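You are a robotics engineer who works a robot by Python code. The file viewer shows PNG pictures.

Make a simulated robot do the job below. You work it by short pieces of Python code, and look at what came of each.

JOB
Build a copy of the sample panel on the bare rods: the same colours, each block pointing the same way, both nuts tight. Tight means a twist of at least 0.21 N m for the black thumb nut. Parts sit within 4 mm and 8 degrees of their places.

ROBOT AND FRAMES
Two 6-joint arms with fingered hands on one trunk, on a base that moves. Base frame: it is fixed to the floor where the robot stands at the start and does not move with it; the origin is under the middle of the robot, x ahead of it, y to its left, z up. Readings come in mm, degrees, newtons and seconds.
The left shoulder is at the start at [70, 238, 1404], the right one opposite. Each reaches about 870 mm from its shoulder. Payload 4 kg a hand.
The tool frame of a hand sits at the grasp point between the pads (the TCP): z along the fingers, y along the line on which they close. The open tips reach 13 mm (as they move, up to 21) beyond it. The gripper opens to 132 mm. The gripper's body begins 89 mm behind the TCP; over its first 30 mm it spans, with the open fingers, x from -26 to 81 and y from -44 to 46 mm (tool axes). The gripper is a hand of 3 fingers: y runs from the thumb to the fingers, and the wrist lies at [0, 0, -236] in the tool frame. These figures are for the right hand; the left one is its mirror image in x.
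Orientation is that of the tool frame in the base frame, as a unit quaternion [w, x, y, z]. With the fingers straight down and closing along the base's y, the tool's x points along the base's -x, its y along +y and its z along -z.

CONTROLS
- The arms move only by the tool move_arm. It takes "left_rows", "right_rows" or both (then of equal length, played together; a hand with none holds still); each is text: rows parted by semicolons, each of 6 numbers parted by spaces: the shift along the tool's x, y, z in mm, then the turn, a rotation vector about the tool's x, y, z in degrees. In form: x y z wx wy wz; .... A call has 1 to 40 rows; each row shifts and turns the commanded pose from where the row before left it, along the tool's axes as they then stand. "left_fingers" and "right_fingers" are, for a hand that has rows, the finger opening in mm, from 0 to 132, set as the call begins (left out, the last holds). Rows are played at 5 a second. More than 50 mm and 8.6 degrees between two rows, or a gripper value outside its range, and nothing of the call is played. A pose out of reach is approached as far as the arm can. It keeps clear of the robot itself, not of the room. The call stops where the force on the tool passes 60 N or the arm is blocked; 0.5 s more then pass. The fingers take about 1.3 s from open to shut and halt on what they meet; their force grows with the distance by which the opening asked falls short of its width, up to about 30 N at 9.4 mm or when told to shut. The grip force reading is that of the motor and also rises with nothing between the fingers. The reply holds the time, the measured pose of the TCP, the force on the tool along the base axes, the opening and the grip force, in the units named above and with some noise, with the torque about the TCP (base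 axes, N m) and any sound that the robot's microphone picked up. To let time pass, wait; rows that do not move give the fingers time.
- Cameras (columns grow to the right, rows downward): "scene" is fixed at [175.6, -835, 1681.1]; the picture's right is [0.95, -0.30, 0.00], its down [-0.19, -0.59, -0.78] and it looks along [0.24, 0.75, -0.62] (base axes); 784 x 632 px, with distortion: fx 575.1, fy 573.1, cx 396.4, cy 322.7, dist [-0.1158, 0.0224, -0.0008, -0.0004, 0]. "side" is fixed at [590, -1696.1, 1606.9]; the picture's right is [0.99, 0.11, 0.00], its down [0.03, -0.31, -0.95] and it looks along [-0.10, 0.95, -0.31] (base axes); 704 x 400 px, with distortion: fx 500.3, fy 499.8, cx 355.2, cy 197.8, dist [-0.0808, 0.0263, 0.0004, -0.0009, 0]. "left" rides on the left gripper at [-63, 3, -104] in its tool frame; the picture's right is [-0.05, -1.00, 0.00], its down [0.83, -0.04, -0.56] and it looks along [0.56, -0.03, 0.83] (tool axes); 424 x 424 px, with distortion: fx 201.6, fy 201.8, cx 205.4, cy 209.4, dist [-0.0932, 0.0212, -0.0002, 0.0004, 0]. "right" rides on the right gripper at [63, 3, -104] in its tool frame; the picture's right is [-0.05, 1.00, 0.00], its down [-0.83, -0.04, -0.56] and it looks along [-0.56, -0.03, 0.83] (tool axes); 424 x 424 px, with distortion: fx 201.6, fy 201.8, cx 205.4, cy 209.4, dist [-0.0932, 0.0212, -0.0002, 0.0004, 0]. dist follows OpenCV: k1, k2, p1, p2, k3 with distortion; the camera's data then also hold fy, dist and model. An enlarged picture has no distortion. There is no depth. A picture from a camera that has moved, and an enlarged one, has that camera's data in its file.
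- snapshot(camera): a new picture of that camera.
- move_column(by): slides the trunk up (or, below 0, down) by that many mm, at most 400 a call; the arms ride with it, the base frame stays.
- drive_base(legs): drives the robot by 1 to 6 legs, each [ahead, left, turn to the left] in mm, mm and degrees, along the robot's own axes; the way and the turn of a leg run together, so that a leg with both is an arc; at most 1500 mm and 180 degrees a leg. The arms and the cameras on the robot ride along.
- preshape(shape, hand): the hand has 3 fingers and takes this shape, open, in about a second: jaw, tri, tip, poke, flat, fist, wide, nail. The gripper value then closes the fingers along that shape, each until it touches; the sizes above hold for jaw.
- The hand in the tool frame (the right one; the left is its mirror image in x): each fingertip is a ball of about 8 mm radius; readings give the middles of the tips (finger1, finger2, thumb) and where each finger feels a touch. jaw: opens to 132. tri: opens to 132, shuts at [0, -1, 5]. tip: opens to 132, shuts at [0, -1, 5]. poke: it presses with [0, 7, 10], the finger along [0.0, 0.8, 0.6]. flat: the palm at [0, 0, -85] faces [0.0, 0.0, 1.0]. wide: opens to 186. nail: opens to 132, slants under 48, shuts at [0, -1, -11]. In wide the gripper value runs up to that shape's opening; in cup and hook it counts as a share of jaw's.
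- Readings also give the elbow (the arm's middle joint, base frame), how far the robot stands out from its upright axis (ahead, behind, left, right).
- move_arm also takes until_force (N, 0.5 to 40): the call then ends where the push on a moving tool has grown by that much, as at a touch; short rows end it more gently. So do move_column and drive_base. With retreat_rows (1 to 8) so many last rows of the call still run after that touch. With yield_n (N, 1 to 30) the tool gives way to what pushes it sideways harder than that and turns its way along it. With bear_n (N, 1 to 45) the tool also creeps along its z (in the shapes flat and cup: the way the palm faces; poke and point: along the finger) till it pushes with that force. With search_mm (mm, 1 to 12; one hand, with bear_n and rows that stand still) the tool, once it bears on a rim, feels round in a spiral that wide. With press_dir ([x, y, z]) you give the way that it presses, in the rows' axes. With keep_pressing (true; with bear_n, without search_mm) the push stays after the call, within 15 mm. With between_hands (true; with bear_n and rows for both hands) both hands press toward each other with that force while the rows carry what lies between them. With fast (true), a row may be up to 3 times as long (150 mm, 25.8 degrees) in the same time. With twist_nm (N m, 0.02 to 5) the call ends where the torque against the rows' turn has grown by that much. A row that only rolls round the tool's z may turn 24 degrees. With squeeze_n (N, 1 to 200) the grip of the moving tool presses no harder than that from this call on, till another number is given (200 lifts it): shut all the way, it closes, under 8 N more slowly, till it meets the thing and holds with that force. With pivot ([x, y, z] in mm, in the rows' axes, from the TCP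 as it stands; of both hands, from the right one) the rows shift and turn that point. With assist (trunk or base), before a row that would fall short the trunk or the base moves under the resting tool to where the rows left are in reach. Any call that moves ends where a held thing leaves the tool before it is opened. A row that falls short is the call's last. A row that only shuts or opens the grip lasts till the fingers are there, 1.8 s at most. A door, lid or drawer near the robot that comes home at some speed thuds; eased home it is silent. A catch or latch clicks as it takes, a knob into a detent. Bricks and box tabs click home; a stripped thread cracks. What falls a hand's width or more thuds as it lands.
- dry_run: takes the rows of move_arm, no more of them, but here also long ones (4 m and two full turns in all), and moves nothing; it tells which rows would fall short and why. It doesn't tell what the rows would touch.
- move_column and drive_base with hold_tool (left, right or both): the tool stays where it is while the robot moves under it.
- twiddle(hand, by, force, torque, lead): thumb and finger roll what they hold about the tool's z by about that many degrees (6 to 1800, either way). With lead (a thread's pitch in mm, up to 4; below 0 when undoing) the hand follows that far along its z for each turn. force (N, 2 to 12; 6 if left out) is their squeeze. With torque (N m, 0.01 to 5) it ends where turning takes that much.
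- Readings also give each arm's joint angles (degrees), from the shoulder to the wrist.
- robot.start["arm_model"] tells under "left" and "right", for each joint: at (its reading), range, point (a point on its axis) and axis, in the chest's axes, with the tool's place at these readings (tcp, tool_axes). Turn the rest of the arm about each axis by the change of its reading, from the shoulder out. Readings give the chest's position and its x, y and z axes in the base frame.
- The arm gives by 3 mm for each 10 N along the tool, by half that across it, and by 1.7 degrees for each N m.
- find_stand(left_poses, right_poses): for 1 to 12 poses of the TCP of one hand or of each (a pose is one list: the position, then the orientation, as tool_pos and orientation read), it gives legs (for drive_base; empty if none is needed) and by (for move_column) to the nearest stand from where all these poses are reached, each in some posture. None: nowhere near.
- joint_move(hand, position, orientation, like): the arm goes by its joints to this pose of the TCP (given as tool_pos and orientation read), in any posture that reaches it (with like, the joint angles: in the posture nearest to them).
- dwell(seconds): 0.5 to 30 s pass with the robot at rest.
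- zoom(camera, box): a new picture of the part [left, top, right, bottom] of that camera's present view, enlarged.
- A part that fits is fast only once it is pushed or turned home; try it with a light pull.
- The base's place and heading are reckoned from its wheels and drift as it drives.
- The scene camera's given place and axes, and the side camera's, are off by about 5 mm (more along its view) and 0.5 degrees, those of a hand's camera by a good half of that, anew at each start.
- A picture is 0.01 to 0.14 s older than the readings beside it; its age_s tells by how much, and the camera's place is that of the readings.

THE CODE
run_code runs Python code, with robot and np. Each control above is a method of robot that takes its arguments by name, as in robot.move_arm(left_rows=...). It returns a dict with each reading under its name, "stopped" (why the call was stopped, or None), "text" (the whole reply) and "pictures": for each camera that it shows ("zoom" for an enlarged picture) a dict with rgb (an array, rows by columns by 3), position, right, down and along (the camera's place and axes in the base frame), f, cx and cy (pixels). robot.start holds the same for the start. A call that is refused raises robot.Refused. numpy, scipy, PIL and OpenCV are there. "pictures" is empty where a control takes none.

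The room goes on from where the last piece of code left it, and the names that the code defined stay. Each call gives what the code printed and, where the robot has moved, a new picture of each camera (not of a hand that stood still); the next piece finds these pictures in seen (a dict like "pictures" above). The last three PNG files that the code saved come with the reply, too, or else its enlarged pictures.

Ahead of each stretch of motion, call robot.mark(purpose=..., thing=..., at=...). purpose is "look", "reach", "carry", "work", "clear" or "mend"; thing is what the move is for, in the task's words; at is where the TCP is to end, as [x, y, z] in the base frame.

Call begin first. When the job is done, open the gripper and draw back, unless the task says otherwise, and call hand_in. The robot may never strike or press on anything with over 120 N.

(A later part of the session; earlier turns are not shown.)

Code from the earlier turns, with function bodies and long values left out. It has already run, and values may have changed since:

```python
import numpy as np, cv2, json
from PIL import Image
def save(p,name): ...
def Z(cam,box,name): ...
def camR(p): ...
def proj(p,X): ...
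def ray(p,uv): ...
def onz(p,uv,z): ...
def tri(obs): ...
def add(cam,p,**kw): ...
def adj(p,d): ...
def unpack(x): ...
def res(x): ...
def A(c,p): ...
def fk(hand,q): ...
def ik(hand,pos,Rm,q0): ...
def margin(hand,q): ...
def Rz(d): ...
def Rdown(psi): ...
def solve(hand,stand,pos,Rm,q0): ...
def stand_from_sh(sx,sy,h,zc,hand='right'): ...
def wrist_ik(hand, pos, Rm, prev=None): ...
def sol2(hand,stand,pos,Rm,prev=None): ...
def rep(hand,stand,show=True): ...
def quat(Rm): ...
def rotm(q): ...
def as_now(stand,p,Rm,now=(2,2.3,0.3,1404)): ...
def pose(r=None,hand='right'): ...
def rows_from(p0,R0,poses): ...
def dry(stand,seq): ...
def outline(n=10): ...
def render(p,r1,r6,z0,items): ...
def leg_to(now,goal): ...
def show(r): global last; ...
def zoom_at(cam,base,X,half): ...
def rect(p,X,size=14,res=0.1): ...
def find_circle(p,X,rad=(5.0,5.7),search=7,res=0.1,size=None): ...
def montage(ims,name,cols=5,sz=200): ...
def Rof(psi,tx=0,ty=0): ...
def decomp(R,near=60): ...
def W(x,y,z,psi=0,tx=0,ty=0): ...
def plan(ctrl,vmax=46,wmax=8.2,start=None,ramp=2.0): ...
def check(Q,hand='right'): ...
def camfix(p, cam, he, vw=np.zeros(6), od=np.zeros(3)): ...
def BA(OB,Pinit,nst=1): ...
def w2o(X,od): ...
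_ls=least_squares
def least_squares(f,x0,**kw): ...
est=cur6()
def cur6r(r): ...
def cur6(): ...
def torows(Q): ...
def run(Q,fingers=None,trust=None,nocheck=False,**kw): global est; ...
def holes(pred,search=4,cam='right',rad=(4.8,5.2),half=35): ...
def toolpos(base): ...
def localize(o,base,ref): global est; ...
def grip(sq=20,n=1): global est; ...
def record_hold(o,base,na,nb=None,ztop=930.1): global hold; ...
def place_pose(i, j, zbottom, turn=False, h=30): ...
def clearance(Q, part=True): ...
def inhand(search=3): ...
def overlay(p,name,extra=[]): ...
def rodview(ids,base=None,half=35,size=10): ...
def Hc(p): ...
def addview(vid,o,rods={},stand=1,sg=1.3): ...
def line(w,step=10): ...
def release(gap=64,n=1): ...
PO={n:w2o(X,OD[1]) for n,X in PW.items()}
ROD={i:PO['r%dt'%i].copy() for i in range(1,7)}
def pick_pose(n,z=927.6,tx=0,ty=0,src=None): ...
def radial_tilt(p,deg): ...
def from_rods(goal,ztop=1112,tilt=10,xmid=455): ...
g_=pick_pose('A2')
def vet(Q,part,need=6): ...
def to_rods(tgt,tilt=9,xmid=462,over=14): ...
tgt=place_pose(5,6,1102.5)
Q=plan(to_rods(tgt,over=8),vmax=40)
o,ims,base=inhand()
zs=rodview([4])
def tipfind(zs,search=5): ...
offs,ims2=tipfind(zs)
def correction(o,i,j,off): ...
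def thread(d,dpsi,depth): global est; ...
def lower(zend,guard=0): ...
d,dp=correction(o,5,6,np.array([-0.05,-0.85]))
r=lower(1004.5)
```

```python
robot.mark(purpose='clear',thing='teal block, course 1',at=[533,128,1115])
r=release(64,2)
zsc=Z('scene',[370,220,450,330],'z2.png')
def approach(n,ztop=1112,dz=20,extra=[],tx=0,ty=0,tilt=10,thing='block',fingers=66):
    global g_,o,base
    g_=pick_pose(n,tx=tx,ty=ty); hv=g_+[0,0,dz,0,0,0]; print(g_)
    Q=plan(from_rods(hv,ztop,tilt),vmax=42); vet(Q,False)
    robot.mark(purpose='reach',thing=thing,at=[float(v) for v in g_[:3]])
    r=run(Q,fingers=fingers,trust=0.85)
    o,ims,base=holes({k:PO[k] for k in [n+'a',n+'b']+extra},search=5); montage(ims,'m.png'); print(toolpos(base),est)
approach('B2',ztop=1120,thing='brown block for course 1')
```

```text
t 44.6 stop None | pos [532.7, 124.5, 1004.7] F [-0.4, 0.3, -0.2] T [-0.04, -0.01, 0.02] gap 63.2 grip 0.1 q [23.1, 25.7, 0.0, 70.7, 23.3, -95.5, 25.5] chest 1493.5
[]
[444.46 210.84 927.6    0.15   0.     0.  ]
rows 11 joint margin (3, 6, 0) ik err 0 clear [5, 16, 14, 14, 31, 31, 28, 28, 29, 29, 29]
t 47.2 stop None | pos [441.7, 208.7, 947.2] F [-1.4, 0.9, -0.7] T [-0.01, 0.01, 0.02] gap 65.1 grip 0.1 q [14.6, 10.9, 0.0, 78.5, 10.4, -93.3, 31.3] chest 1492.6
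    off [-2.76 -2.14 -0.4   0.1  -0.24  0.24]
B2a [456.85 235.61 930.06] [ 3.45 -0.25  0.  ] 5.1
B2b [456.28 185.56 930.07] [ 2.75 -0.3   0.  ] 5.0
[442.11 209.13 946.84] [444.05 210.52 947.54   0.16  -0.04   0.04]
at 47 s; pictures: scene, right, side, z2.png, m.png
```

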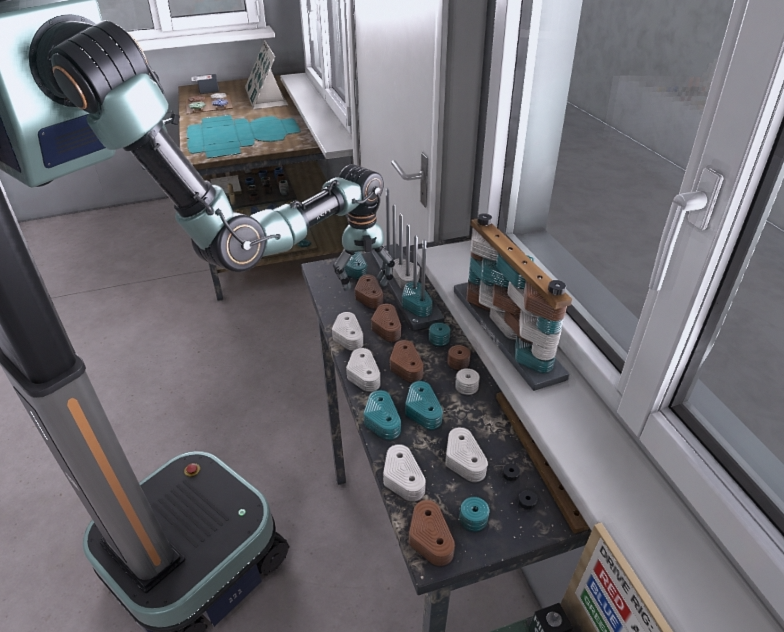

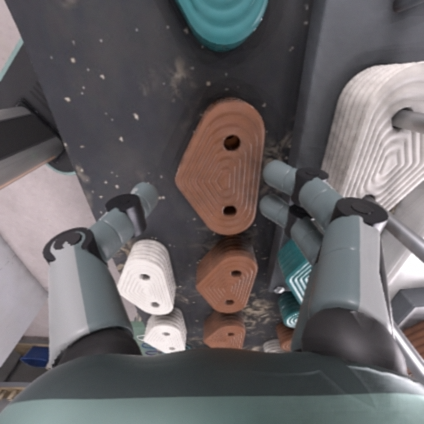

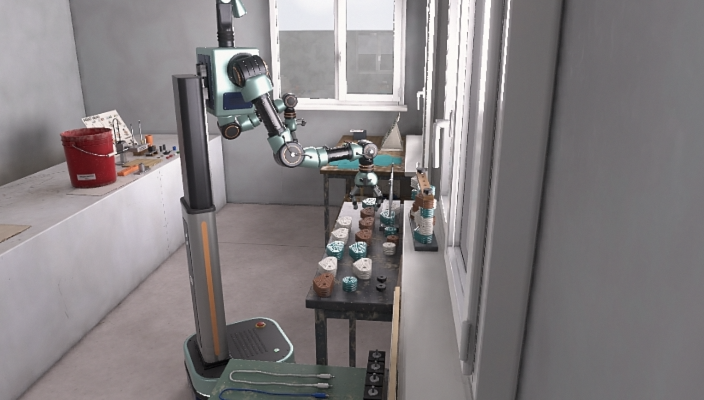

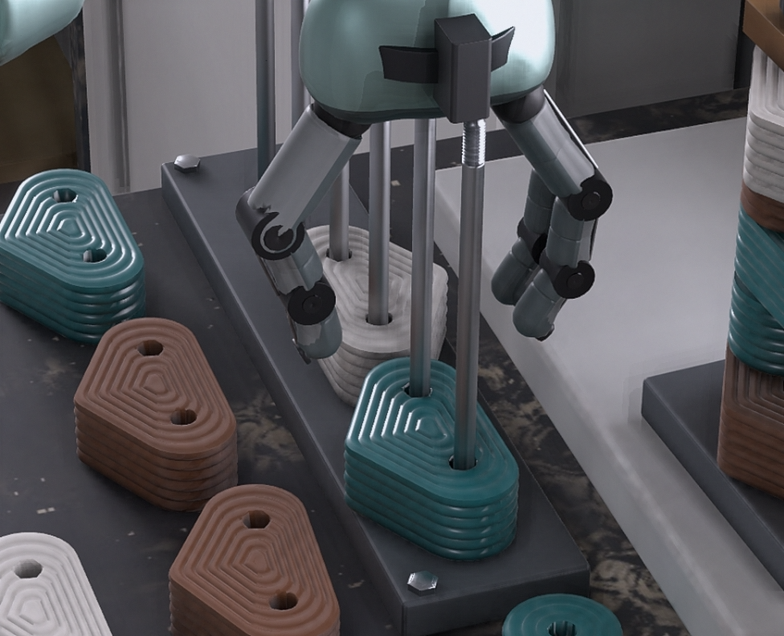

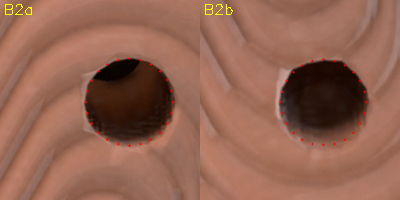

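```python
est[:2]=[442.5,208.7]
def take(n,o,base,z=927.6,tx=0,ty=0,guard=True):
    global est,oo
    gp=pick_pose(n,z,tx,ty,src={k:v[0] for k,v in o.items()}); w=gp.copy(); w[:2]=est[:2]+gp[:2]-toolpos(base)[:2]; print('shift',w-est)
    m=w.copy(); m[2]=est[2]-4
    r=run(plan([m,w],vmax=8,ramp=1),until_force=6,trust=0.95); assert not r['stopped']
    r=grip(); assert 48<r['right_finger_gap']<56
    oo,ims,b2=holes({k:o[k][0] for k in [n+'a',n+'b']},search=5); record_hold(oo,b2,n+'a',n+'b')
def carry(i,j,turn,thing,see,zb=None,bias=(0,0),**kw):
    global o,zs,base,offs,tgt
    zb=zb or max(ROD[i][2],ROD[j][2])+6.5
    tgt=place_pose(i,j,zb,turn); tgt[:2]+=bias; print(tgt)
    Q=plan(to_rods(tgt,**kw),vmax=40); vet(Q,True)
    robot.mark(purpose='carry',thing=thing,at=[float(tgt[0]),float(tgt[1]),1004])
    r=run(Q,trust=0.95)
    o,ims,base=inhand(); zs=rodview(see); offs,ims2=tipfind(zs); montage(ims+ims2,'m.png'); print(toolpos(base),est)
def thread(d,dpsi,depth):
    w=est.copy(); w[:2]+=d; w[3]+=dpsi; w[2]-=1.5; n=int(np.ceil((depth-1.5)/8)); e=w.copy(); e[2]-=depth-1.5
    return run(np.array([w]+[w+(e-w)*(k+1)/n for k in range(n)]),until_force=6,trust=1)
take('B2',o,base)
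carry(1,2,False,'brown block, course 1, rods 1-2',[4,5,6],over=10)
```

```text
shift [  5.45   1.56 -19.94  -0.82   0.04  -0.04]
t 48.7 stop None | pos [447.9, 208.6, 926.8] F [-0.8, -0.3, -1.1] T [-0.01, 0.03, 0.02] gap 65.1 grip 0.0 q [16.0, 10.5, 0.0, 73.0, 10.0, -89.3, 30.9] chest 1492.6
    off [-0.05 -1.66 -0.8   0.49 -0.16  0.16]
t 49.9 stop None | pos [448.4, 209.5, 926.3] F [0.0, 0.3, -0.6] T [0.01, -0.01, 0.0] gap 52.7 grip 20.0 q [15.9, 10.5, 0.0, 73.0, 9.9, -89.3, 31.0] chest 1492.6
    right_touch [[11.7, 29.6, 4.6], [-10.8, 29.3, 4.9], [1.3, -29.9, 3.7]]
[[12.5, 34.3, 4.6], [-12.6, 33.2, 5.5], [0.0, -35.3, 3.9]]
B2a [456.95 235.66 930.06] [0.1  0.05 0.  ] 5.05
B2b [456.18 186.16 930.07] [-0.1  0.6  0. ] 4.9
hold {'a': array([26.77,  9.27, -4.62]), 'b': array([-22.73,   8.81,  -4.3 ]), 'up': array([-0.01, -0.  , -1.  ])}
[ 533.02  325.86 1128.29    0.54   -0.39    0.12]
rows 10 joint margin (3, 6, 0) ik err 0 clear [26, 25, 24, 23, 24, 32, 38, 18, 16, 19]
t 52.6 stop None | pos [536.1, 325.8, 1127.8] F [0.2, -0.2, -2.0] T [0.0, -0.01, -0.01] gap 52.7 grip 19.9 q [47.8, 3.6, 0.0, 59.6, 2.3, -107.7, 31.1] chest 1492.3
    right_touch [[12.1, 29.4, 4.4], [-10.7, 29.5, 4.8], [1.9, -29.3, 3.6]]
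    off [ 3.08 -0.06 -0.49  0.11 -0.1   0.2 ]
a [ 545.92  353.73 1132.35] [0.15 0.45 0.  ] 5.05
b [ 545.94  303.87 1132.51] [0.15 0.1  0.  ] 5.0
rod 4 [ 3.6  -2.42] 1.3
rod 5 [ 0.62 -1.1 ] 1.45
rod 6 [2.52 3.1 ] 2.65
[ 536.97  326.66 1127.84] [ 533.18  325.86 1128.26    0.54   -0.4     0.13]
at 53 s; pictures: scene, right, side, rods.png, m.png
```

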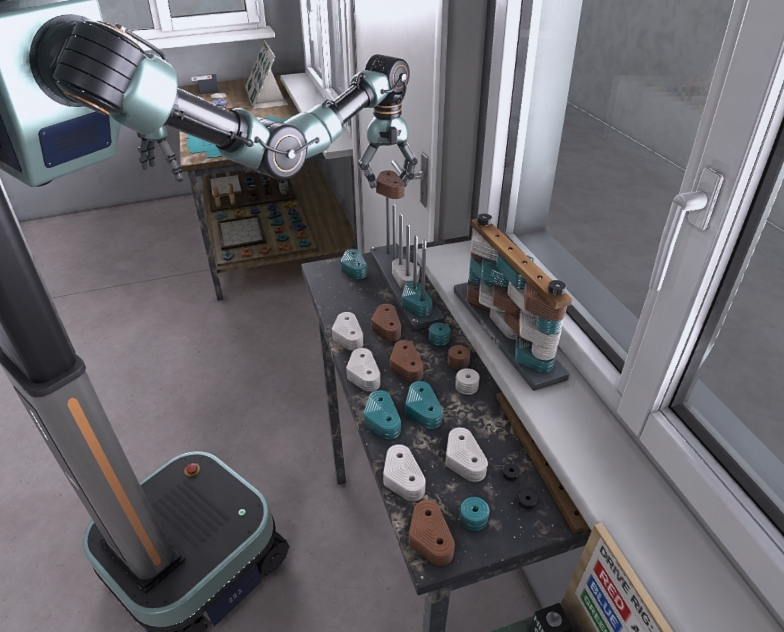

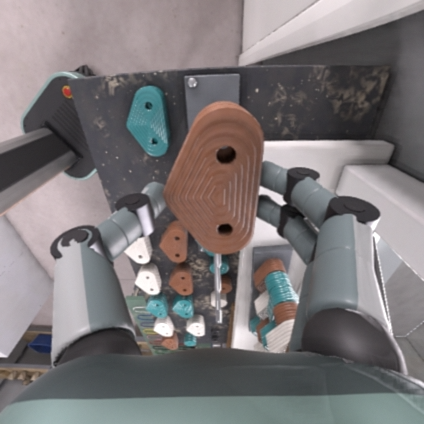

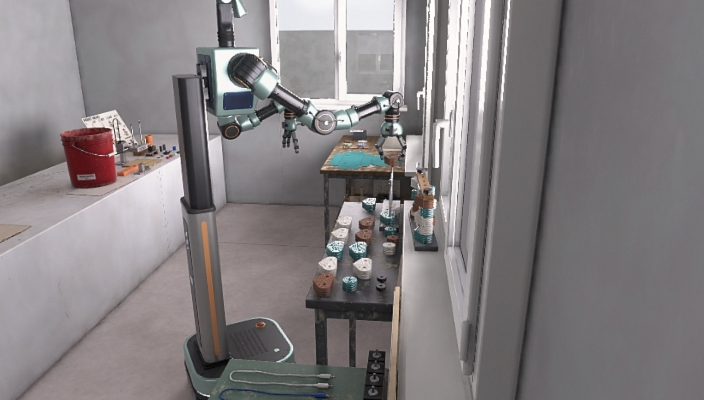

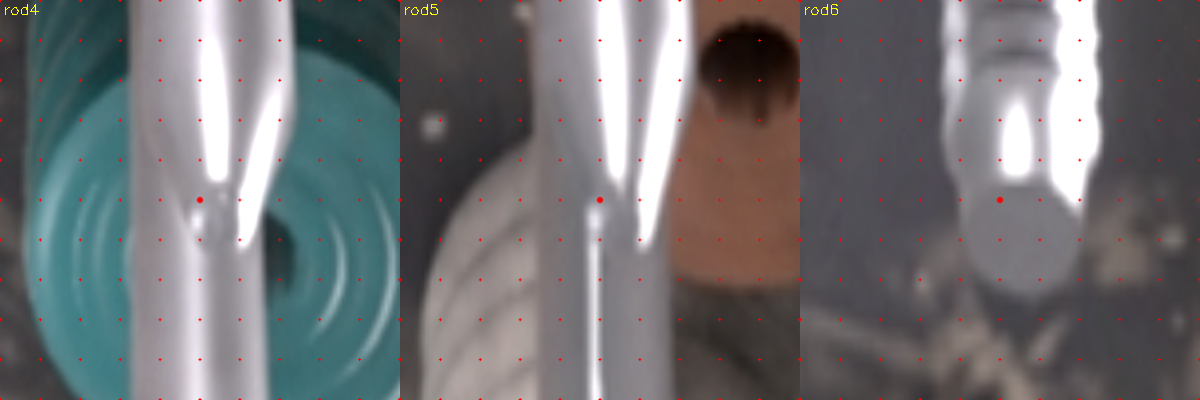

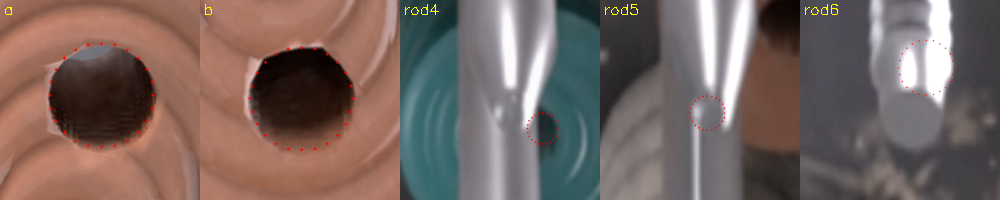

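```python
def camshift(zs,offs):
    # offset of the picture's frame from the map, from rod tips seen at these offsets
    def f(d):
        r=[]
        for i,of in offs.items():
            c=np.array(zs[i]['position']); X=ROD[i]+[of[0],of[1],0]; T=ROD[i]+d
            hit=c+(X-c)*(T[2]-c[2])/(X[2]-c[2]); L=np.linalg.norm(X-c); dz=c[2]-X[2]
            r+=list((hit-T)[:2]/np.array([0.15+L/1000,0.15+L*L/dz/700]))
        return np.r_[r,d[2]/0.8]
    d=_ls(f,np.zeros(3)).x; print('frame offset',d); return d[:2]
off=camshift(zs,{4:(1.0,-0.9),5:(0.9,-1.0),6:(1.1,-1.9)})
d,dp=correction(o,1,2,off)
r=thread(d,dp,36); assert not r['stopped']
r=lower(1004.5)
if max(abs(np.array(r['right_ft_force'][:2])))<6:
    robot.mark(purpose='clear',thing='brown block, course 1',at=[533,328,1115]); r=release(64,2)
zsc=Z('scene',[355,210,455,330],'z2.png')
```

```text
frame offset [ 0.99 -0.77  0.22]
correction [-2.89 -1.58] -0.02
t 54.6 stop None | pos [531.9, 322.7, 1091.1] F [-0.5, 0.8, -2.1] T [0.01, 0.02, -0.01] gap 52.7 grip 20.0 q [45.1, 3.5, 0.0, 57.9, 2.3, -103.2, 31.1] chest 1492.3
    right_touch [[11.7, 29.2, 4.8], [-11.4, 28.9, 5.2], [1.0, -28.4, 4.3]]
    off [ 1.61 -1.58 -1.16  0.13 -0.09  0.19]
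t 56.3 stop None | pos [531.4, 323.6, 1003.2] F [2.6, 1.0, -1.7] T [0.02, -0.03, 0.0] gap 52.8 grip 20.5 q [44.9, 3.1, 0.0, 42.4, 1.9, -87.3, 30.7] chest 1492.3
    right_touch [[11.5, 29.9, 5.4], [-10.7, 28.3, 5.2], [1.5, -27.3, 3.9]]
    off [ 1.11 -0.68 -1.3   0.13  0.07 -0.13]
t 57.4 stop None | pos [529.6, 322.8, 1003.3] F [-0.1, 0.6, 0.5] T [-0.01, -0.02, -0.01] gap 63.0 grip 0.1 q [45.0, 3.1, 0.0, 42.1, 2.0, -87.3, 30.8] chest 1492.3
[]
at 57 s; pictures: scene, right, side, z2.png
```

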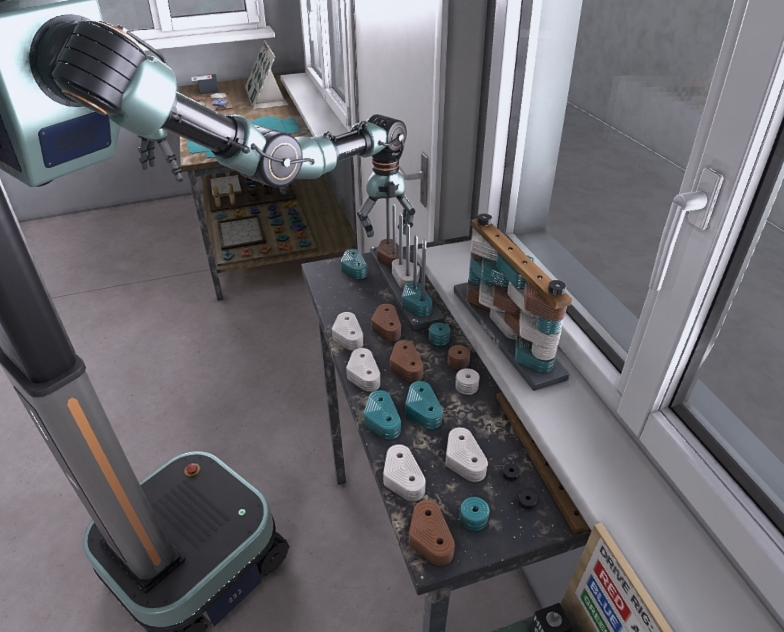

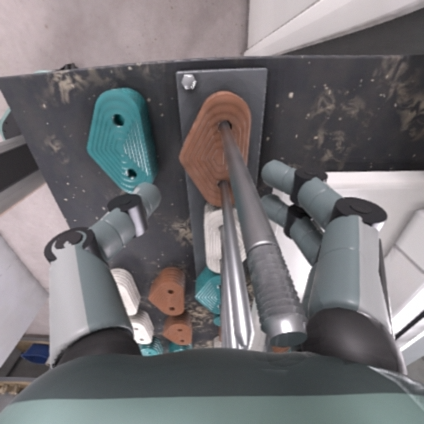

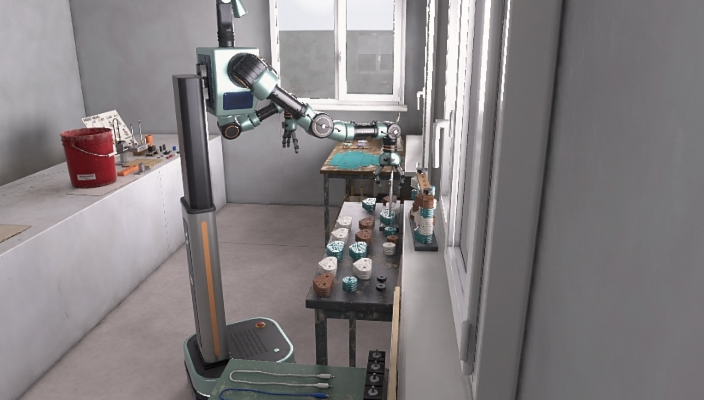

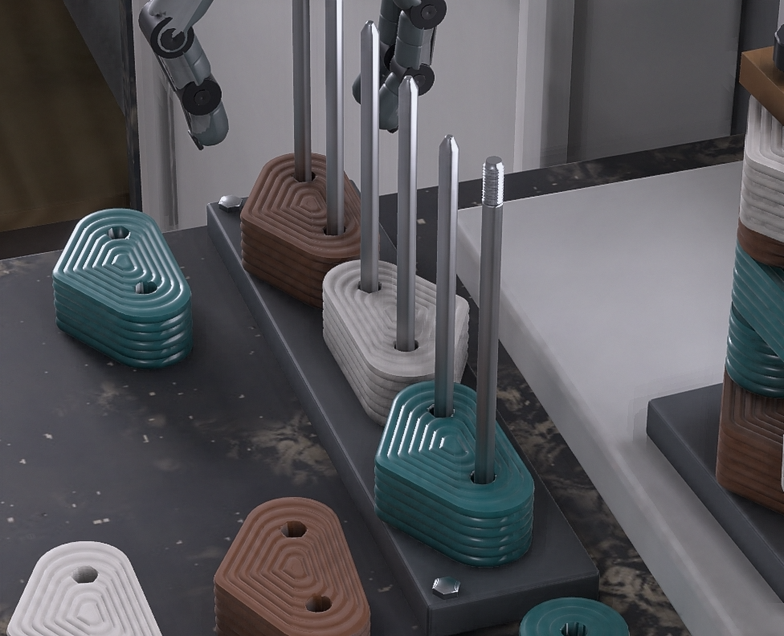

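```python
def lower(zend,guard=0,dx=1.2):
    w=est.copy(); w[0]+=dx*min(1,(est[2]-zend)/85); w[2]=zend+guard; r=None
    if est[2]-w[2]>2: r=run(plan([w],vmax=24,ramp=1.5),trust=1)
    if guard: w[2]=zend-3; r=run(line(w,4),until_force=4,trust=1)
    return r
est[:2]=[530.0,323.5]
approach('A3',ztop=1120,thing='white block for course 2',extra=['B3a'],fingers=65)
print({k:v[0]-PO[k] for k,v in o.items()})
assert all(np.linalg.norm(v[0]-PO[k])<4.5 for k,v in o.items())
take('A3',o,base)
carry(2,3,False,'white block, course 2, rods 2-3',[1,5,6],zb=1088,bias=(-2,-1),over=16)
```

```text
[366.51  87.04 927.6   -0.22   0.     0.  ]
rows 14 joint margin (1, 6, 0) ik err 0 clear [8, 11, 9, 20, 31, 36, 45, 55, 67, 80, 93, 103, 106, 107]
t 60.6 stop None | pos [367.7, 86.2, 947.3] F [0.2, -0.1, 0.7] T [0.0, -0.01, 0.0] gap 64.2 grip 0.1 q [-10.2, 28.8, 0.0, 101.4, 28.2, -90.0, 39.2] chest 1491.7
    off [ 1.19 -0.84 -0.3   0.06 -0.24  0.08]
A3a [374.91 110.7  930.02] [-0.7 -1.3  0. ] 5.05
A3b [374.81  60.96 930.06] [-0.6  -1.05  0.  ] 4.95
B3a [463.65 113.01 930.05] [-0.65 -1.6   0.  ] 5.05
[367.65  86.15 945.94] [366.69  86.91 947.56  -0.21  -0.04   0.01]
{'A3a': array([-0.7, -1.3,  0. ]), 'A3b': array([-0.6 , -1.05,  0.  ]), 'B3a': array([-0.65, -1.6 ,  0.  ])}
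shift [ -1.79  -0.3  -19.96   0.11   0.04  -0.01]
t 61.9 stop None | pos [365.4, 85.8, 926.8] F [0.1, 0.2, 0.0] T [-0.04, 0.01, 0.02] gap 64.2 grip 0.0 q [-10.1, 26.6, 0.0, 98.2, 26.1, -87.4, 37.4] chest 1491.7
    off [ 0.5  -0.81 -0.8  -0.06 -0.24  0.08]
t 63.1 stop None | pos [365.6, 86.6, 927.2] F [0.2, -0.6, -0.4] T [-0.01, -0.03, 0.0] gap 52.8 grip 20.0 q [-10.1, 26.7, 0.0, 98.2, 26.1, -87.3, 37.5] chest 1491.7
    right_touch [[10.9, 29.8, 4.6], [-12.4, 29.0, 5.2], [0.1, -28.6, 4.3]]
[[12.7, 35.2, 5.1], [-12.8, 34.7, 5.3], [-0.2, -35.0, 4.8]]
A3a [375.26 110.6  930.02] [ 0.35 -0.1   0.  ] 5.1
A3b [375.26  60.61 930.06] [ 0.45 -0.35  0.  ] 4.95
hold {'a': array([24.76,  9.39, -3.47]), 'b': array([-25.23,   9.48,  -3.18]), 'up': array([-0.01, -0.  , -1.  ])}
[ 530.6   277.21 1114.69   -0.11   -0.38    0.09]
rows 12 joint margin (1, 6, 0) ik err 0 clear [108, 105, 98, 87, 76, 63, 55, 47, 37, 24, 20, 18]
t 66.0 stop None | pos [530.8, 276.9, 1114.7] F [-0.2, -1.1, -2.2] T [-0.02, 0.01, 0.0] gap 52.3 grip 20.0 q [40.8, 8.7, 0.0, 69.1, 6.9, -110.2, 30.6] chest 1492.3
    right_touch [[11.2, 29.1, 4.7], [-12.1, 29.7, 4.6], [0.1, -29.5, 4.6]]
    off [ 0.2  -0.31  0.01 -0.05  0.22  0.07]
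a [ 540.21  303.55 1118.87] [0.   0.15 0.  ] 5.05
b [ 540.26  253.8  1118.86] [0.15 0.4  0.  ] 4.85
rod 1 [0.23 0.1 ] 3.25
rod 5 [-0.1  -0.53] 1.8
rod 6 [-0.2  -1.33] 2.95
[ 530.9   278.54 1115.61] [ 530.61  277.2  1114.69   -0.11   -0.37    0.1 ]
at 66 s; pictures: scene, right, side, rods.png, m.png
```

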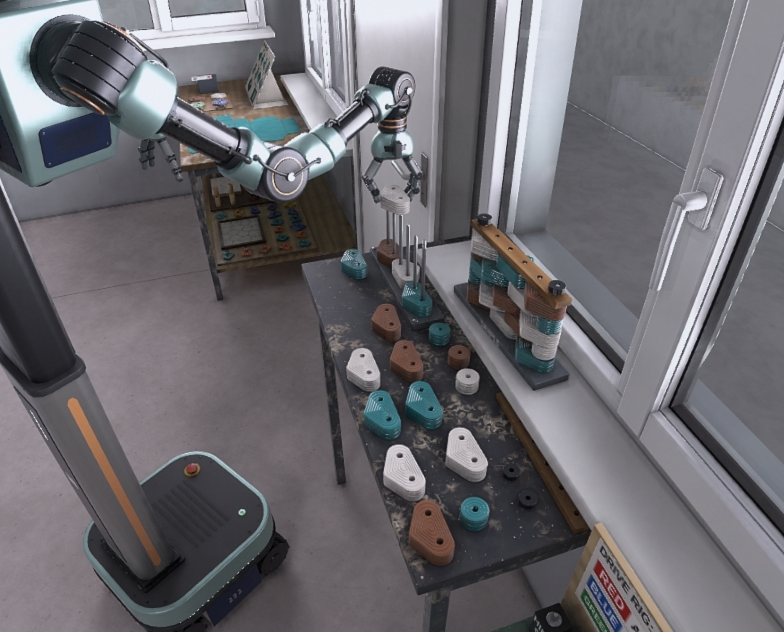

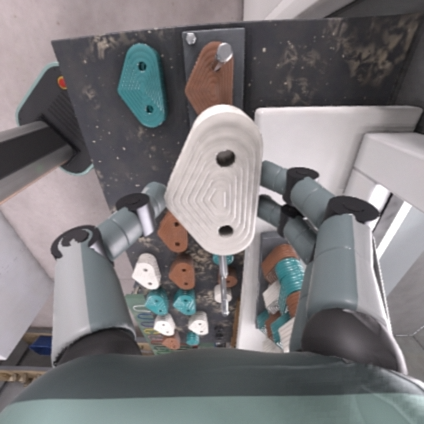

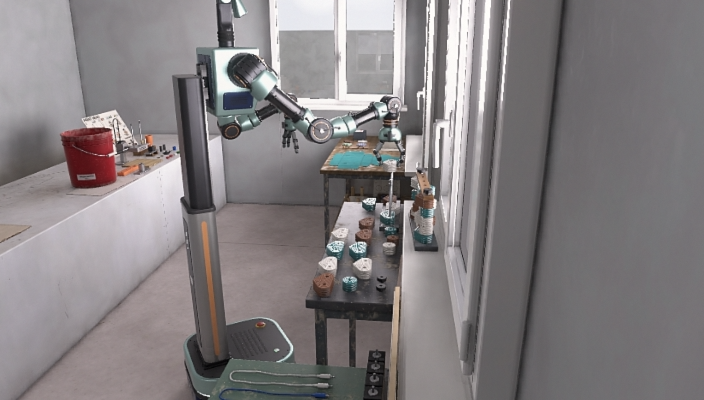

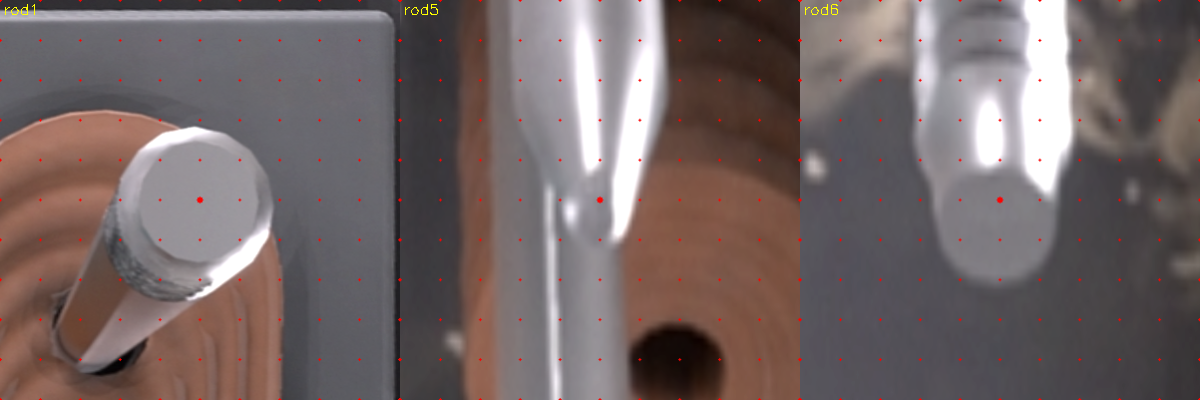

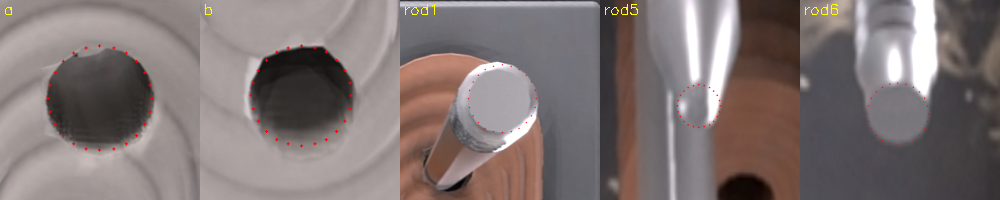

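```python
def finish(i,j,offs,depth,zend,thing,guard=0,gap=64):
    off=camshift(zs,offs); d,dp=correction(o,i,j,off); assert np.linalg.norm(d)<6 and abs(dp)<3
    r=thread(d,dp,depth); assert not r['stopped']
    r=lower(zend,guard) or r
    assert max(abs(np.array(r['right_ft_force'][:2])))<7
    robot.mark(purpose='clear',thing=thing,at=[float(est[0]),float(est[1]),1115]); r=release(gap,2)
finish(2,3,{1:(-0.05,-0.1),5:(-0.2,-0.5),6:(-0.2,-1.3)},21,1010,'white block, course 2')
approach('B3',ztop=1108,thing='brown block for course 2',fingers=68)
zsc=Z('scene',[355,210,455,330],'z2.png')
```

```text
frame offset [-0.15 -0.16  0.36]
correction [ 1.65 -0.85] -0.06
t 67.3 stop None | pos [532.1, 274.9, 1093.7] F [0.3, -0.1, -2.1] T [0.0, 0.04, 0.01] gap 52.3 grip 20.3 q [39.8, 8.8, 0.0, 66.8, 6.9, -106.8, 30.3] chest 1492.3
    right_touch [[11.1, 29.2, 5.0], [-12.1, 29.2, 4.8], [-0.5, -29.1, 4.0]]
    off [-0.17 -1.45  0.01  0.01  0.29 -0.01]
t 68.9 stop None | pos [534.6, 277.0, 1009.3] F [0.4, 0.3, -2.6] T [0.04, 0.0, 0.01] gap 52.3 grip 19.7 q [38.7, 7.7, 0.0, 53.5, 5.9, -92.4, 29.3] chest 1492.3
    right_touch [[10.9, 28.3, 5.1], [-11.7, 30.0, 4.2], [-0.1, -29.3, 3.5]]
    off [ 1.15  0.65 -0.7   0.01  0.21 -0.09]
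t 70.1 stop None | pos [534.5, 276.0, 1010.3] F [0.0, 0.2, -0.9] T [-0.02, -0.03, -0.02] gap 63.5 grip 0.1 q [38.7, 7.7, 0.0, 53.6, 5.9, -92.5, 29.4] chest 1492.3
[]
[452.74  90.69 927.6   -5.99   0.     0.  ]
rows 12 joint margin (3, 6, 0) ik err 0 clear [9, 15, 12, 16, 21, 24, 23, 24, 23, 20, 20, 20]
t 72.9 stop None | pos [452.3, 89.6, 947.4] F [-0.8, 0.1, 0.2] T [0.01, 0.0, 0.02] gap 66.6 grip 0.0 q [4.7, 28.5, 0.0, 83.9, 28.4, -89.3, 36.7] chest 1492.0
    off [-0.44 -1.09 -0.2   0.15 -0.08  0.09]
B3a [464.55 113.51 930.05] [ 0.25 -1.1   0.  ] 5.05
B3b [459.49  63.88 930.04] [ 0.4 -1.   0. ] 5.05
[453.15  89.63 946.61] [452.68  90.52 947.57  -5.96  -0.01   0.01]
at 73 s; pictures: scene, right, side, m.png, z2.png
```

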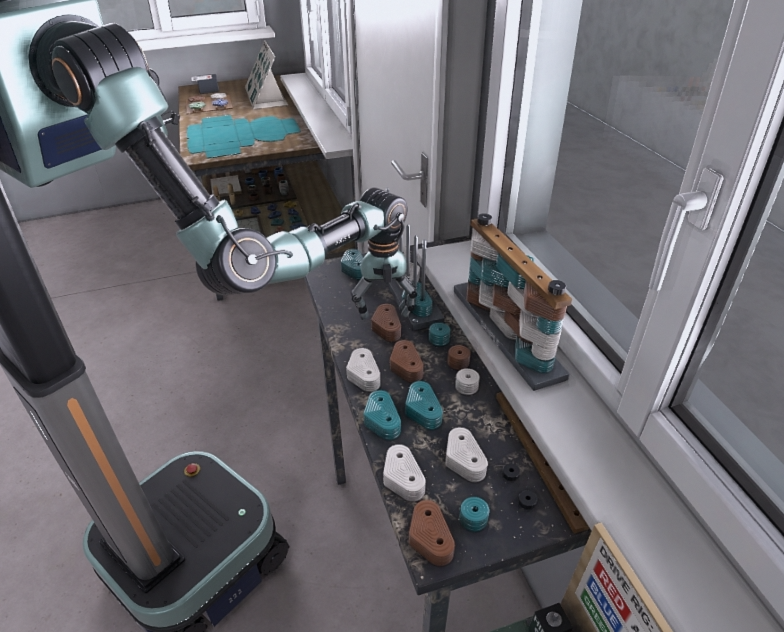

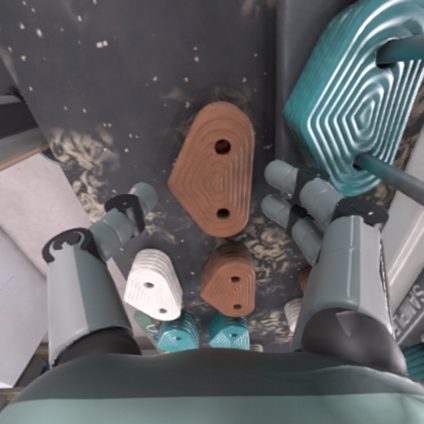

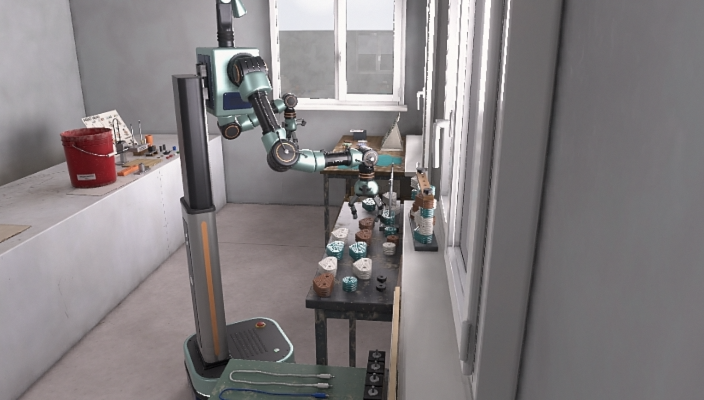

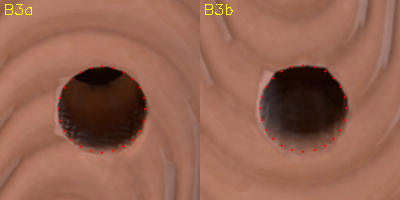

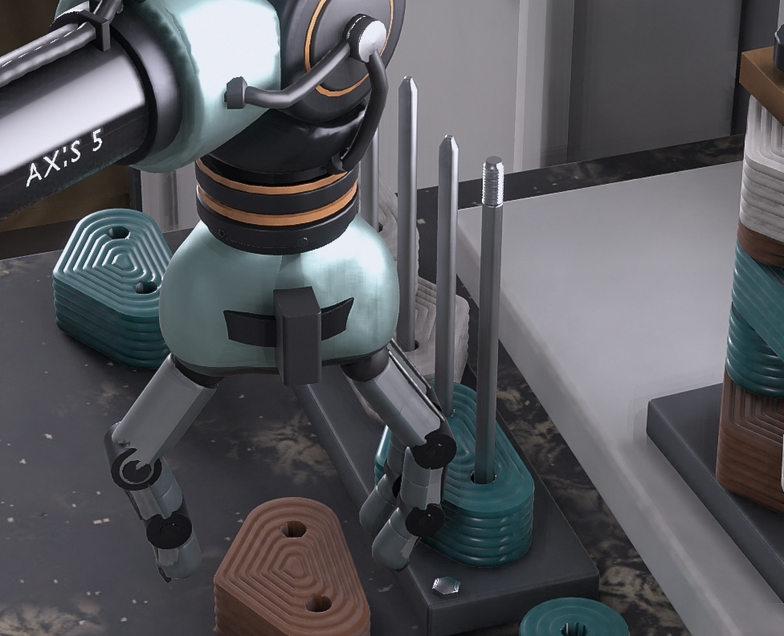

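```python
def take(n,o,base,z=927.6,tx=0,ty=0,fingers=None,dx=0):
    global est,oo
    gp=pick_pose(n,z,tx,ty,src={k:v[0] for k,v in o.items()}); w=gp.copy(); w[:2]=est[:2]+gp[:2]-toolpos(base)[:2]+[dx,0]; print('shift',w-est)
    m=w.copy(); m[2]=est[2]-4
    r=run(plan([m,w],vmax=8,ramp=1),until_force=6,trust=0.95,fingers=fingers); assert not r['stopped']
    r=grip(); assert 48<r['right_finger_gap']<56
    oo,ims,b2=holes({k:o[k][0] for k in [n+'a',n+'b']},search=5); record_hold(oo,b2,n+'a',n+'b')
take('B3',o,base,fingers=63,dx=-0.3)
carry(4,5,True,'brown block, course 2, rods 4-5',[6,2,1],zb=1088,bias=(0,0),over=18,xmid=450)
```

```text
shift [ -0.38  -0.02 -19.97   0.14   0.01  -0.01]
t 74.2 stop None | pos [453.8, 90.7, 927.1] F [0.6, 0.2, -0.1] T [0.02, 0.04, 0.01] gap 62.0 grip 0.0 q [5.6, 26.7, 0.0, 79.8, 26.7, -86.3, 35.0] chest 1492.0
    off [ 1.51  0.2  -0.5  -0.01  0.    0.  ]
t 75.3 stop None | pos [453.4, 90.5, 926.7] F [0.2, -0.1, -0.2] T [-0.01, -0.02, 0.02] gap 52.8 grip 20.0 q [5.4, 26.7, 0.0, 79.9, 26.7, -86.3, 35.0] chest 1492.0
    right_touch [[11.0, 27.7, 4.7], [-12.2, 28.0, 4.6], [-1.0, -30.2, 3.7]]
[[11.1, 33.1, 4.4], [-12.9, 32.2, 5.1], [-0.2, -36.2, 2.3]]
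B3a [464.7  113.11 930.05] [ 0.15 -0.4   0.  ] 5.1
B3b [459.89  63.03 930.04] [ 0.4  -0.85  0.  ] 5.05
hold {'a': array([23.28,  7.9 , -3.03]), 'b': array([-27.02,   8.26,  -2.88]), 'up': array([-0.,  0., -1.])}
[ 550.19  176.1  1115.03  179.59    0.16    0.02]
rows 26 joint margin (2, 6, 0) ik err 0 clear [20, 21, 23, 21, 24, 30, 32, 34, 33, 32, 33, 31, 27, 24, 23, 23, 24, 27, 28, 27, 25, 24, 25, 24, 22, 19]
t 81.0 stop None | pos [549.1, 175.6, 1115.8] F [0.2, 0.2, -2.4] T [0.0, 0.0, 0.0] gap 52.4 grip 20.1 q [34.2, 22.9, 0.0, 76.1, 20.4, -111.0, -151.5] chest 1493.0
    right_touch [[10.8, 27.5, 5.1], [-11.6, 28.8, 4.6], [0.2, -30.2, 2.8]]
    off [-1.09 -0.5   0.77  0.09  0.08  0.06]
a [ 539.89  153.61 1119.22] [0.   0.15 0.  ] 5.15
b [ 539.77  203.82 1119.42] [-0.1   0.05  0.  ] 5.15
rod 6 [1.4 5.1] 2.55
rod 2 [-0.92  1.8 ] 1.3
rod 1 [-0.85  1.98] 3.2
[ 547.91  176.28 1116.08] [ 550.13  176.08 1115.07  179.59    0.17    0.02]
at 81 s; pictures: scene, right, side, rods.png, m.png
```

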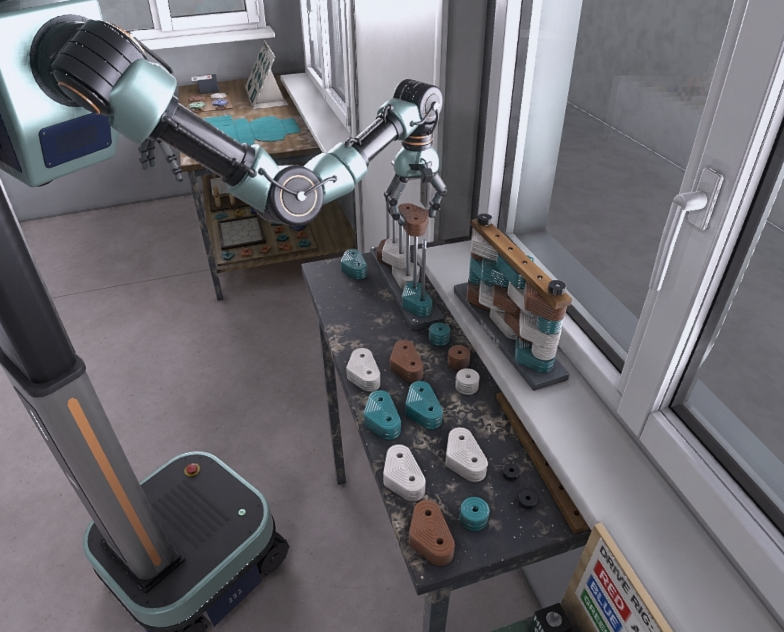

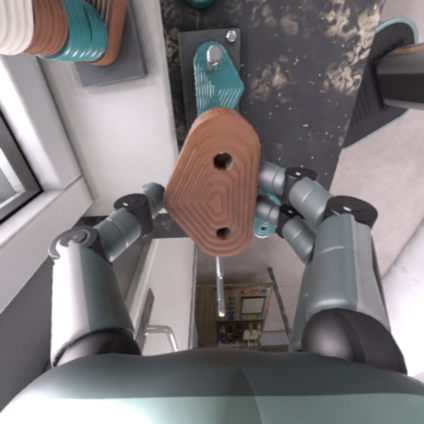

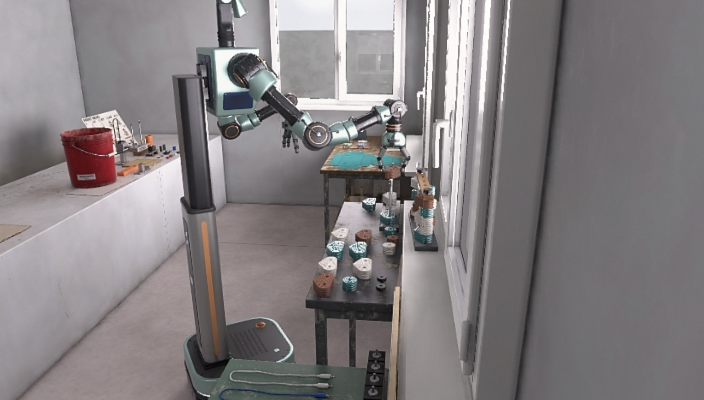

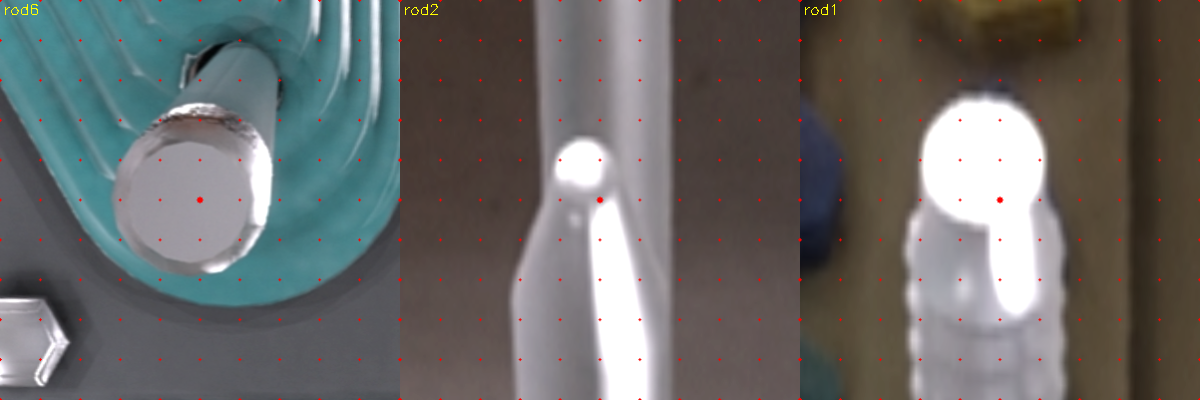

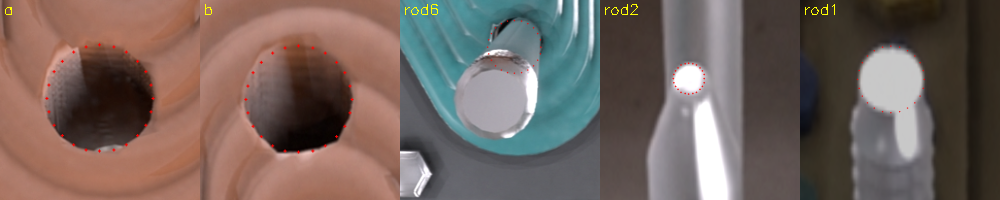

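```python
ze=Hc(Z('right',[60,0,260,200],'z1.png'))
def gridrect(p,c,z,size,name,res=0.25,step=10):
    im=rect(p,[c[0],c[1],z],size,res).copy(); n=im.shape[0]
    for x in np.arange(np.ceil((c[0]-size)/step)*step,c[0]+size,step):
        u=int(round((x-c[0]+size)/res)); cv2.line(im,(u,0),(u,8),(255,255,0)); 
        if x%(2*step)==0: cv2.putText(im,'%d'%x,(u-14,22),0,0.42,(255,0,0))
    for y in np.arange(np.ceil((c[1]-size)/step)*step,c[1]+size,step):
        v=int(round((c[1]+size-y)/res)); cv2.line(im,(0,v),(8,v),(255,255,0))
        if y%(2*step)==0: cv2.putText(im,'%d'%y,(10,v+4),0,0.42,(255,0,0))
    for x in np.arange(np.ceil((c[0]-size)/step)*step,c[0]+size,step):
        for y in np.arange(np.ceil((c[1]-size)/step)*step,c[1]+size,step):
            cv2.circle(im,(int(round((x-c[0]+size)/res)),int(round((c[1]+size-y)/res))),1,(255,0,0),-1)
    if name: Image.fromarray(im).save(name)
    return im
a_=gridrect(ze,(560,80),918.3,70,None); b_=gridrect(ze,(610,80),945,70,None); Image.fromarray(np.hstack([a_,b_])).save('r.png')
finish(4,5,{6:(-0.5,-0.1),2:(-0.85,1.4),1:(-0.85,2.0)},21,1010,'brown block, course 2')
```

```text
frame offset [-0.64  0.06  0.84]
correction [ 1.65 -0.63] -0.14
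t 82.3 stop None | pos [551.6, 175.2, 1092.4] F [-0.5, 0.3, -2.3] T [-0.02, 0.01, 0.04] gap 52.4 grip 19.8 q [33.6, 22.2, 0.0, 73.0, 19.5, -107.4, -152.3] chest 1493.0
    right_touch [[10.9, 27.8, 4.5], [-12.6, 28.5, 4.9], [-1.3, -30.2, 4.4]]
    off [-0.19 -0.25 -1.67 -0.1   0.08 -0.1 ]
t 84.0 stop None | pos [553.0, 175.3, 1008.4] F [-0.8, -0.7, -2.7] T [-0.04, 0.01, -0.01] gap 52.4 grip 20.2 q [31.8, 19.6, 0.0, 61.1, 16.8, -94.0, -155.1] chest 1493.0
    right_touch [[10.5, 28.5, 4.5], [-11.7, 28.8, 4.7], [-0.9, -29.0, 4.3]]
    off [ 0.03 -0.15 -1.6  -0.1   0.08 -0.1 ]
t 85.1 stop None | pos [552.6, 175.5, 1008.6] F [-0.2, -0.1, 0.1] T [0.01, 0.01, 0.0] gap 63.4 grip 0.1 q [31.9, 19.7, 0.0, 60.9, 16.8, -93.9, -155.2] chest 1493.0
[]
at 85 s; pictures: scene, right, side, z1.png, r.png
```

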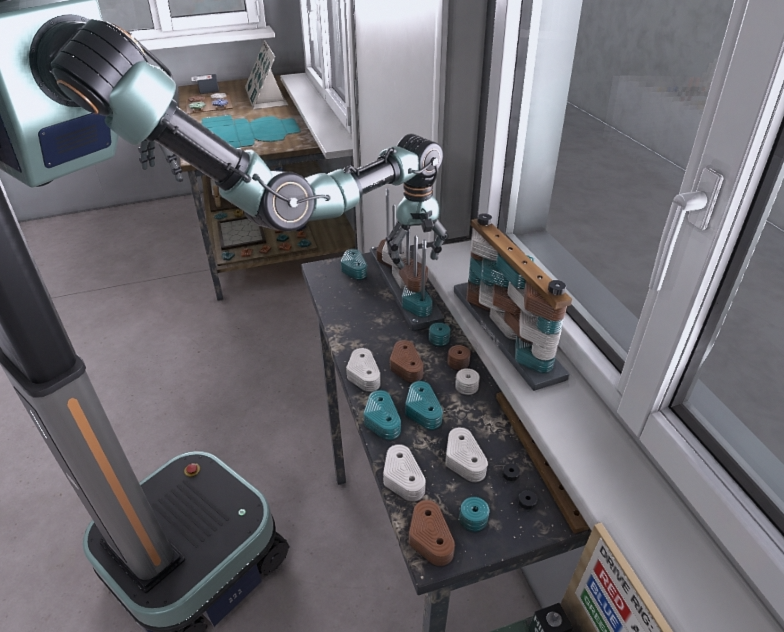

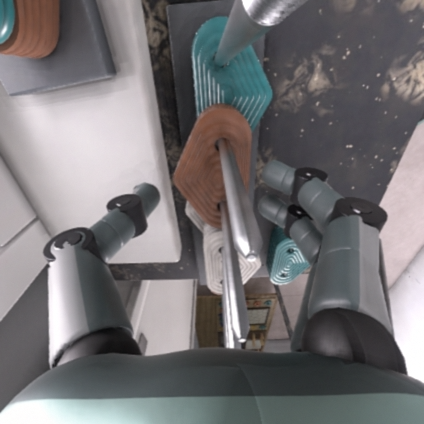

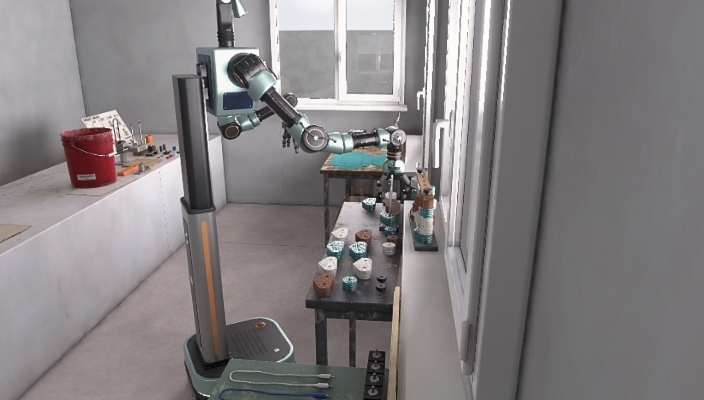

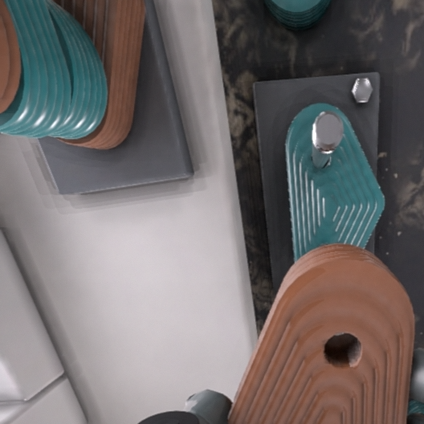

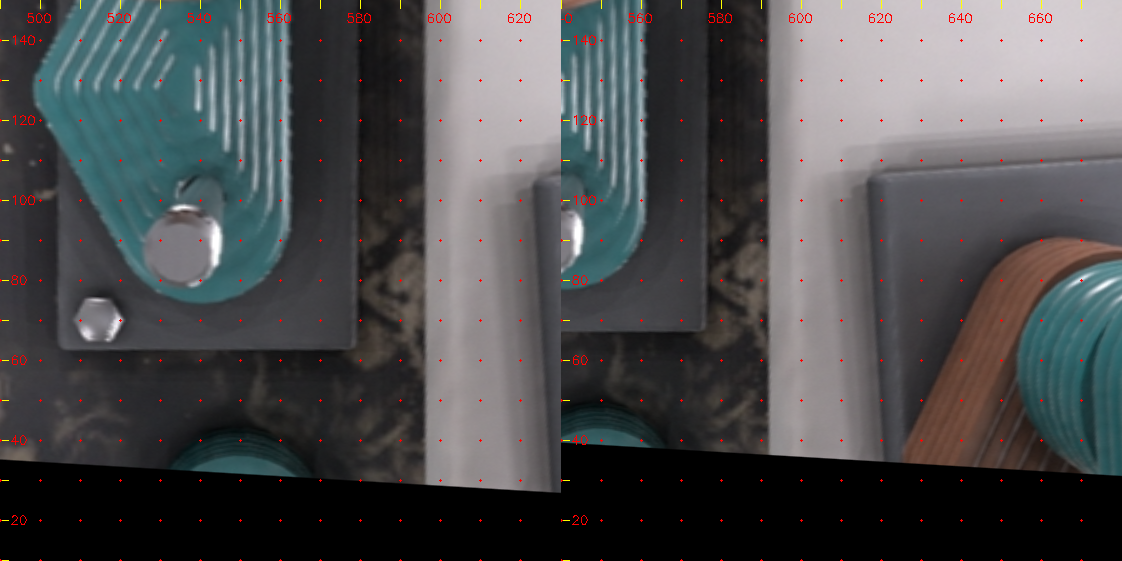

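```python
def sp_pose(X,psi,z=927.0):
    return np.r_[(np.array(X)-0.65*Rdown(psi)[:,1])[:2],z,psi,0,0]
g_=sp_pose(PO['S1'],133); hv=g_+[0,0,21,0,0,0]; s=est.copy()
Q=plan([np.r_[s[:2],1085,s[3:]],np.r_[s[0],s[1]-3,1128,s[3]-3,0,0],W(545,100,1130,155,0,-2),np.r_[g_[0]-4,g_[1]-6,1118,g_[3]+3,0,0],np.r_[g_[:2],1010,g_[3:]],hv],vmax=40); vet(Q,False); print(Q)
robot.mark(purpose='reach',thing='teal spacer for rod 1',at=[float(v) for v in g_[:3]])
r=run(Q,fingers=53,trust=0.85)
o,ims,base=holes({'S1':PO['S1']},search=5); montage(ims,'m.png'); print(toolpos(base),est,r['right_fingertips'])
zsc=Z('side',[360,170,440,260],'z2.png')
```

```text
rows 13 joint margin (4, 6, 0) ik err 0 clear [10, 13, 14, 32, 34, 27, 17, 26, 31, 30, 29, 28, 28]
[[ 552.97  175.43 1023.2   179.43    0.16    0.02]
 [ 552.96  175.18 1049.6   179.25    0.16    0.02]
 [ 552.79  172.92 1089.11  178.08    0.12   -0.03]
 [ 551.18  156.69 1120.76  172.16    0.03   -0.45]
 [ 548.6   129.74 1127.88  164.07    0.     -1.04]
 [ 546.6    99.54 1127.8   155.96    0.     -1.33]
 [ 545.8    66.03 1123.33  147.84    0.     -1.09]
 [ 546.45   34.16 1103.43  140.13    0.     -0.48]
 [ 547.87   20.78 1066.63  135.9     0.     -0.14]
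 [ 549.05   17.75 1027.19  134.05    0.     -0.03]
 [ 549.79   17.54  987.6   133.23    0.     -0.  ]
 [ 550.02   17.73  961.2   133.02    0.     -0.  ]
 [ 550.05   17.77  948.    133.      0.      0.  ]]
t 88.1 stop None | pos [551.2, 17.4, 946.7] F [-0.8, 0.1, 0.4] T [0.03, -0.03, 0.02] gap 53.0 grip 0.0 q [21.2, 34.4, 0.0, 54.6, 32.3, -81.2, -118.9] chest 1493.0
    off [ 1.15 -0.37 -1.3   0.18  0.11  0.04]
S1 [550.01  17.4  930.06] [ 0.4  -0.85  0.  ] 5.15
[551.49  16.92 946.41] [550.22  17.72 947.8  133.03   0.02   0.01] [[11.6, 34.3, 5.2], [-11.4, 35.5, 5.1], [0.7, -34.8, 4.2]]
at 88 s; pictures: scene, right, side, m.png, z2.png
```

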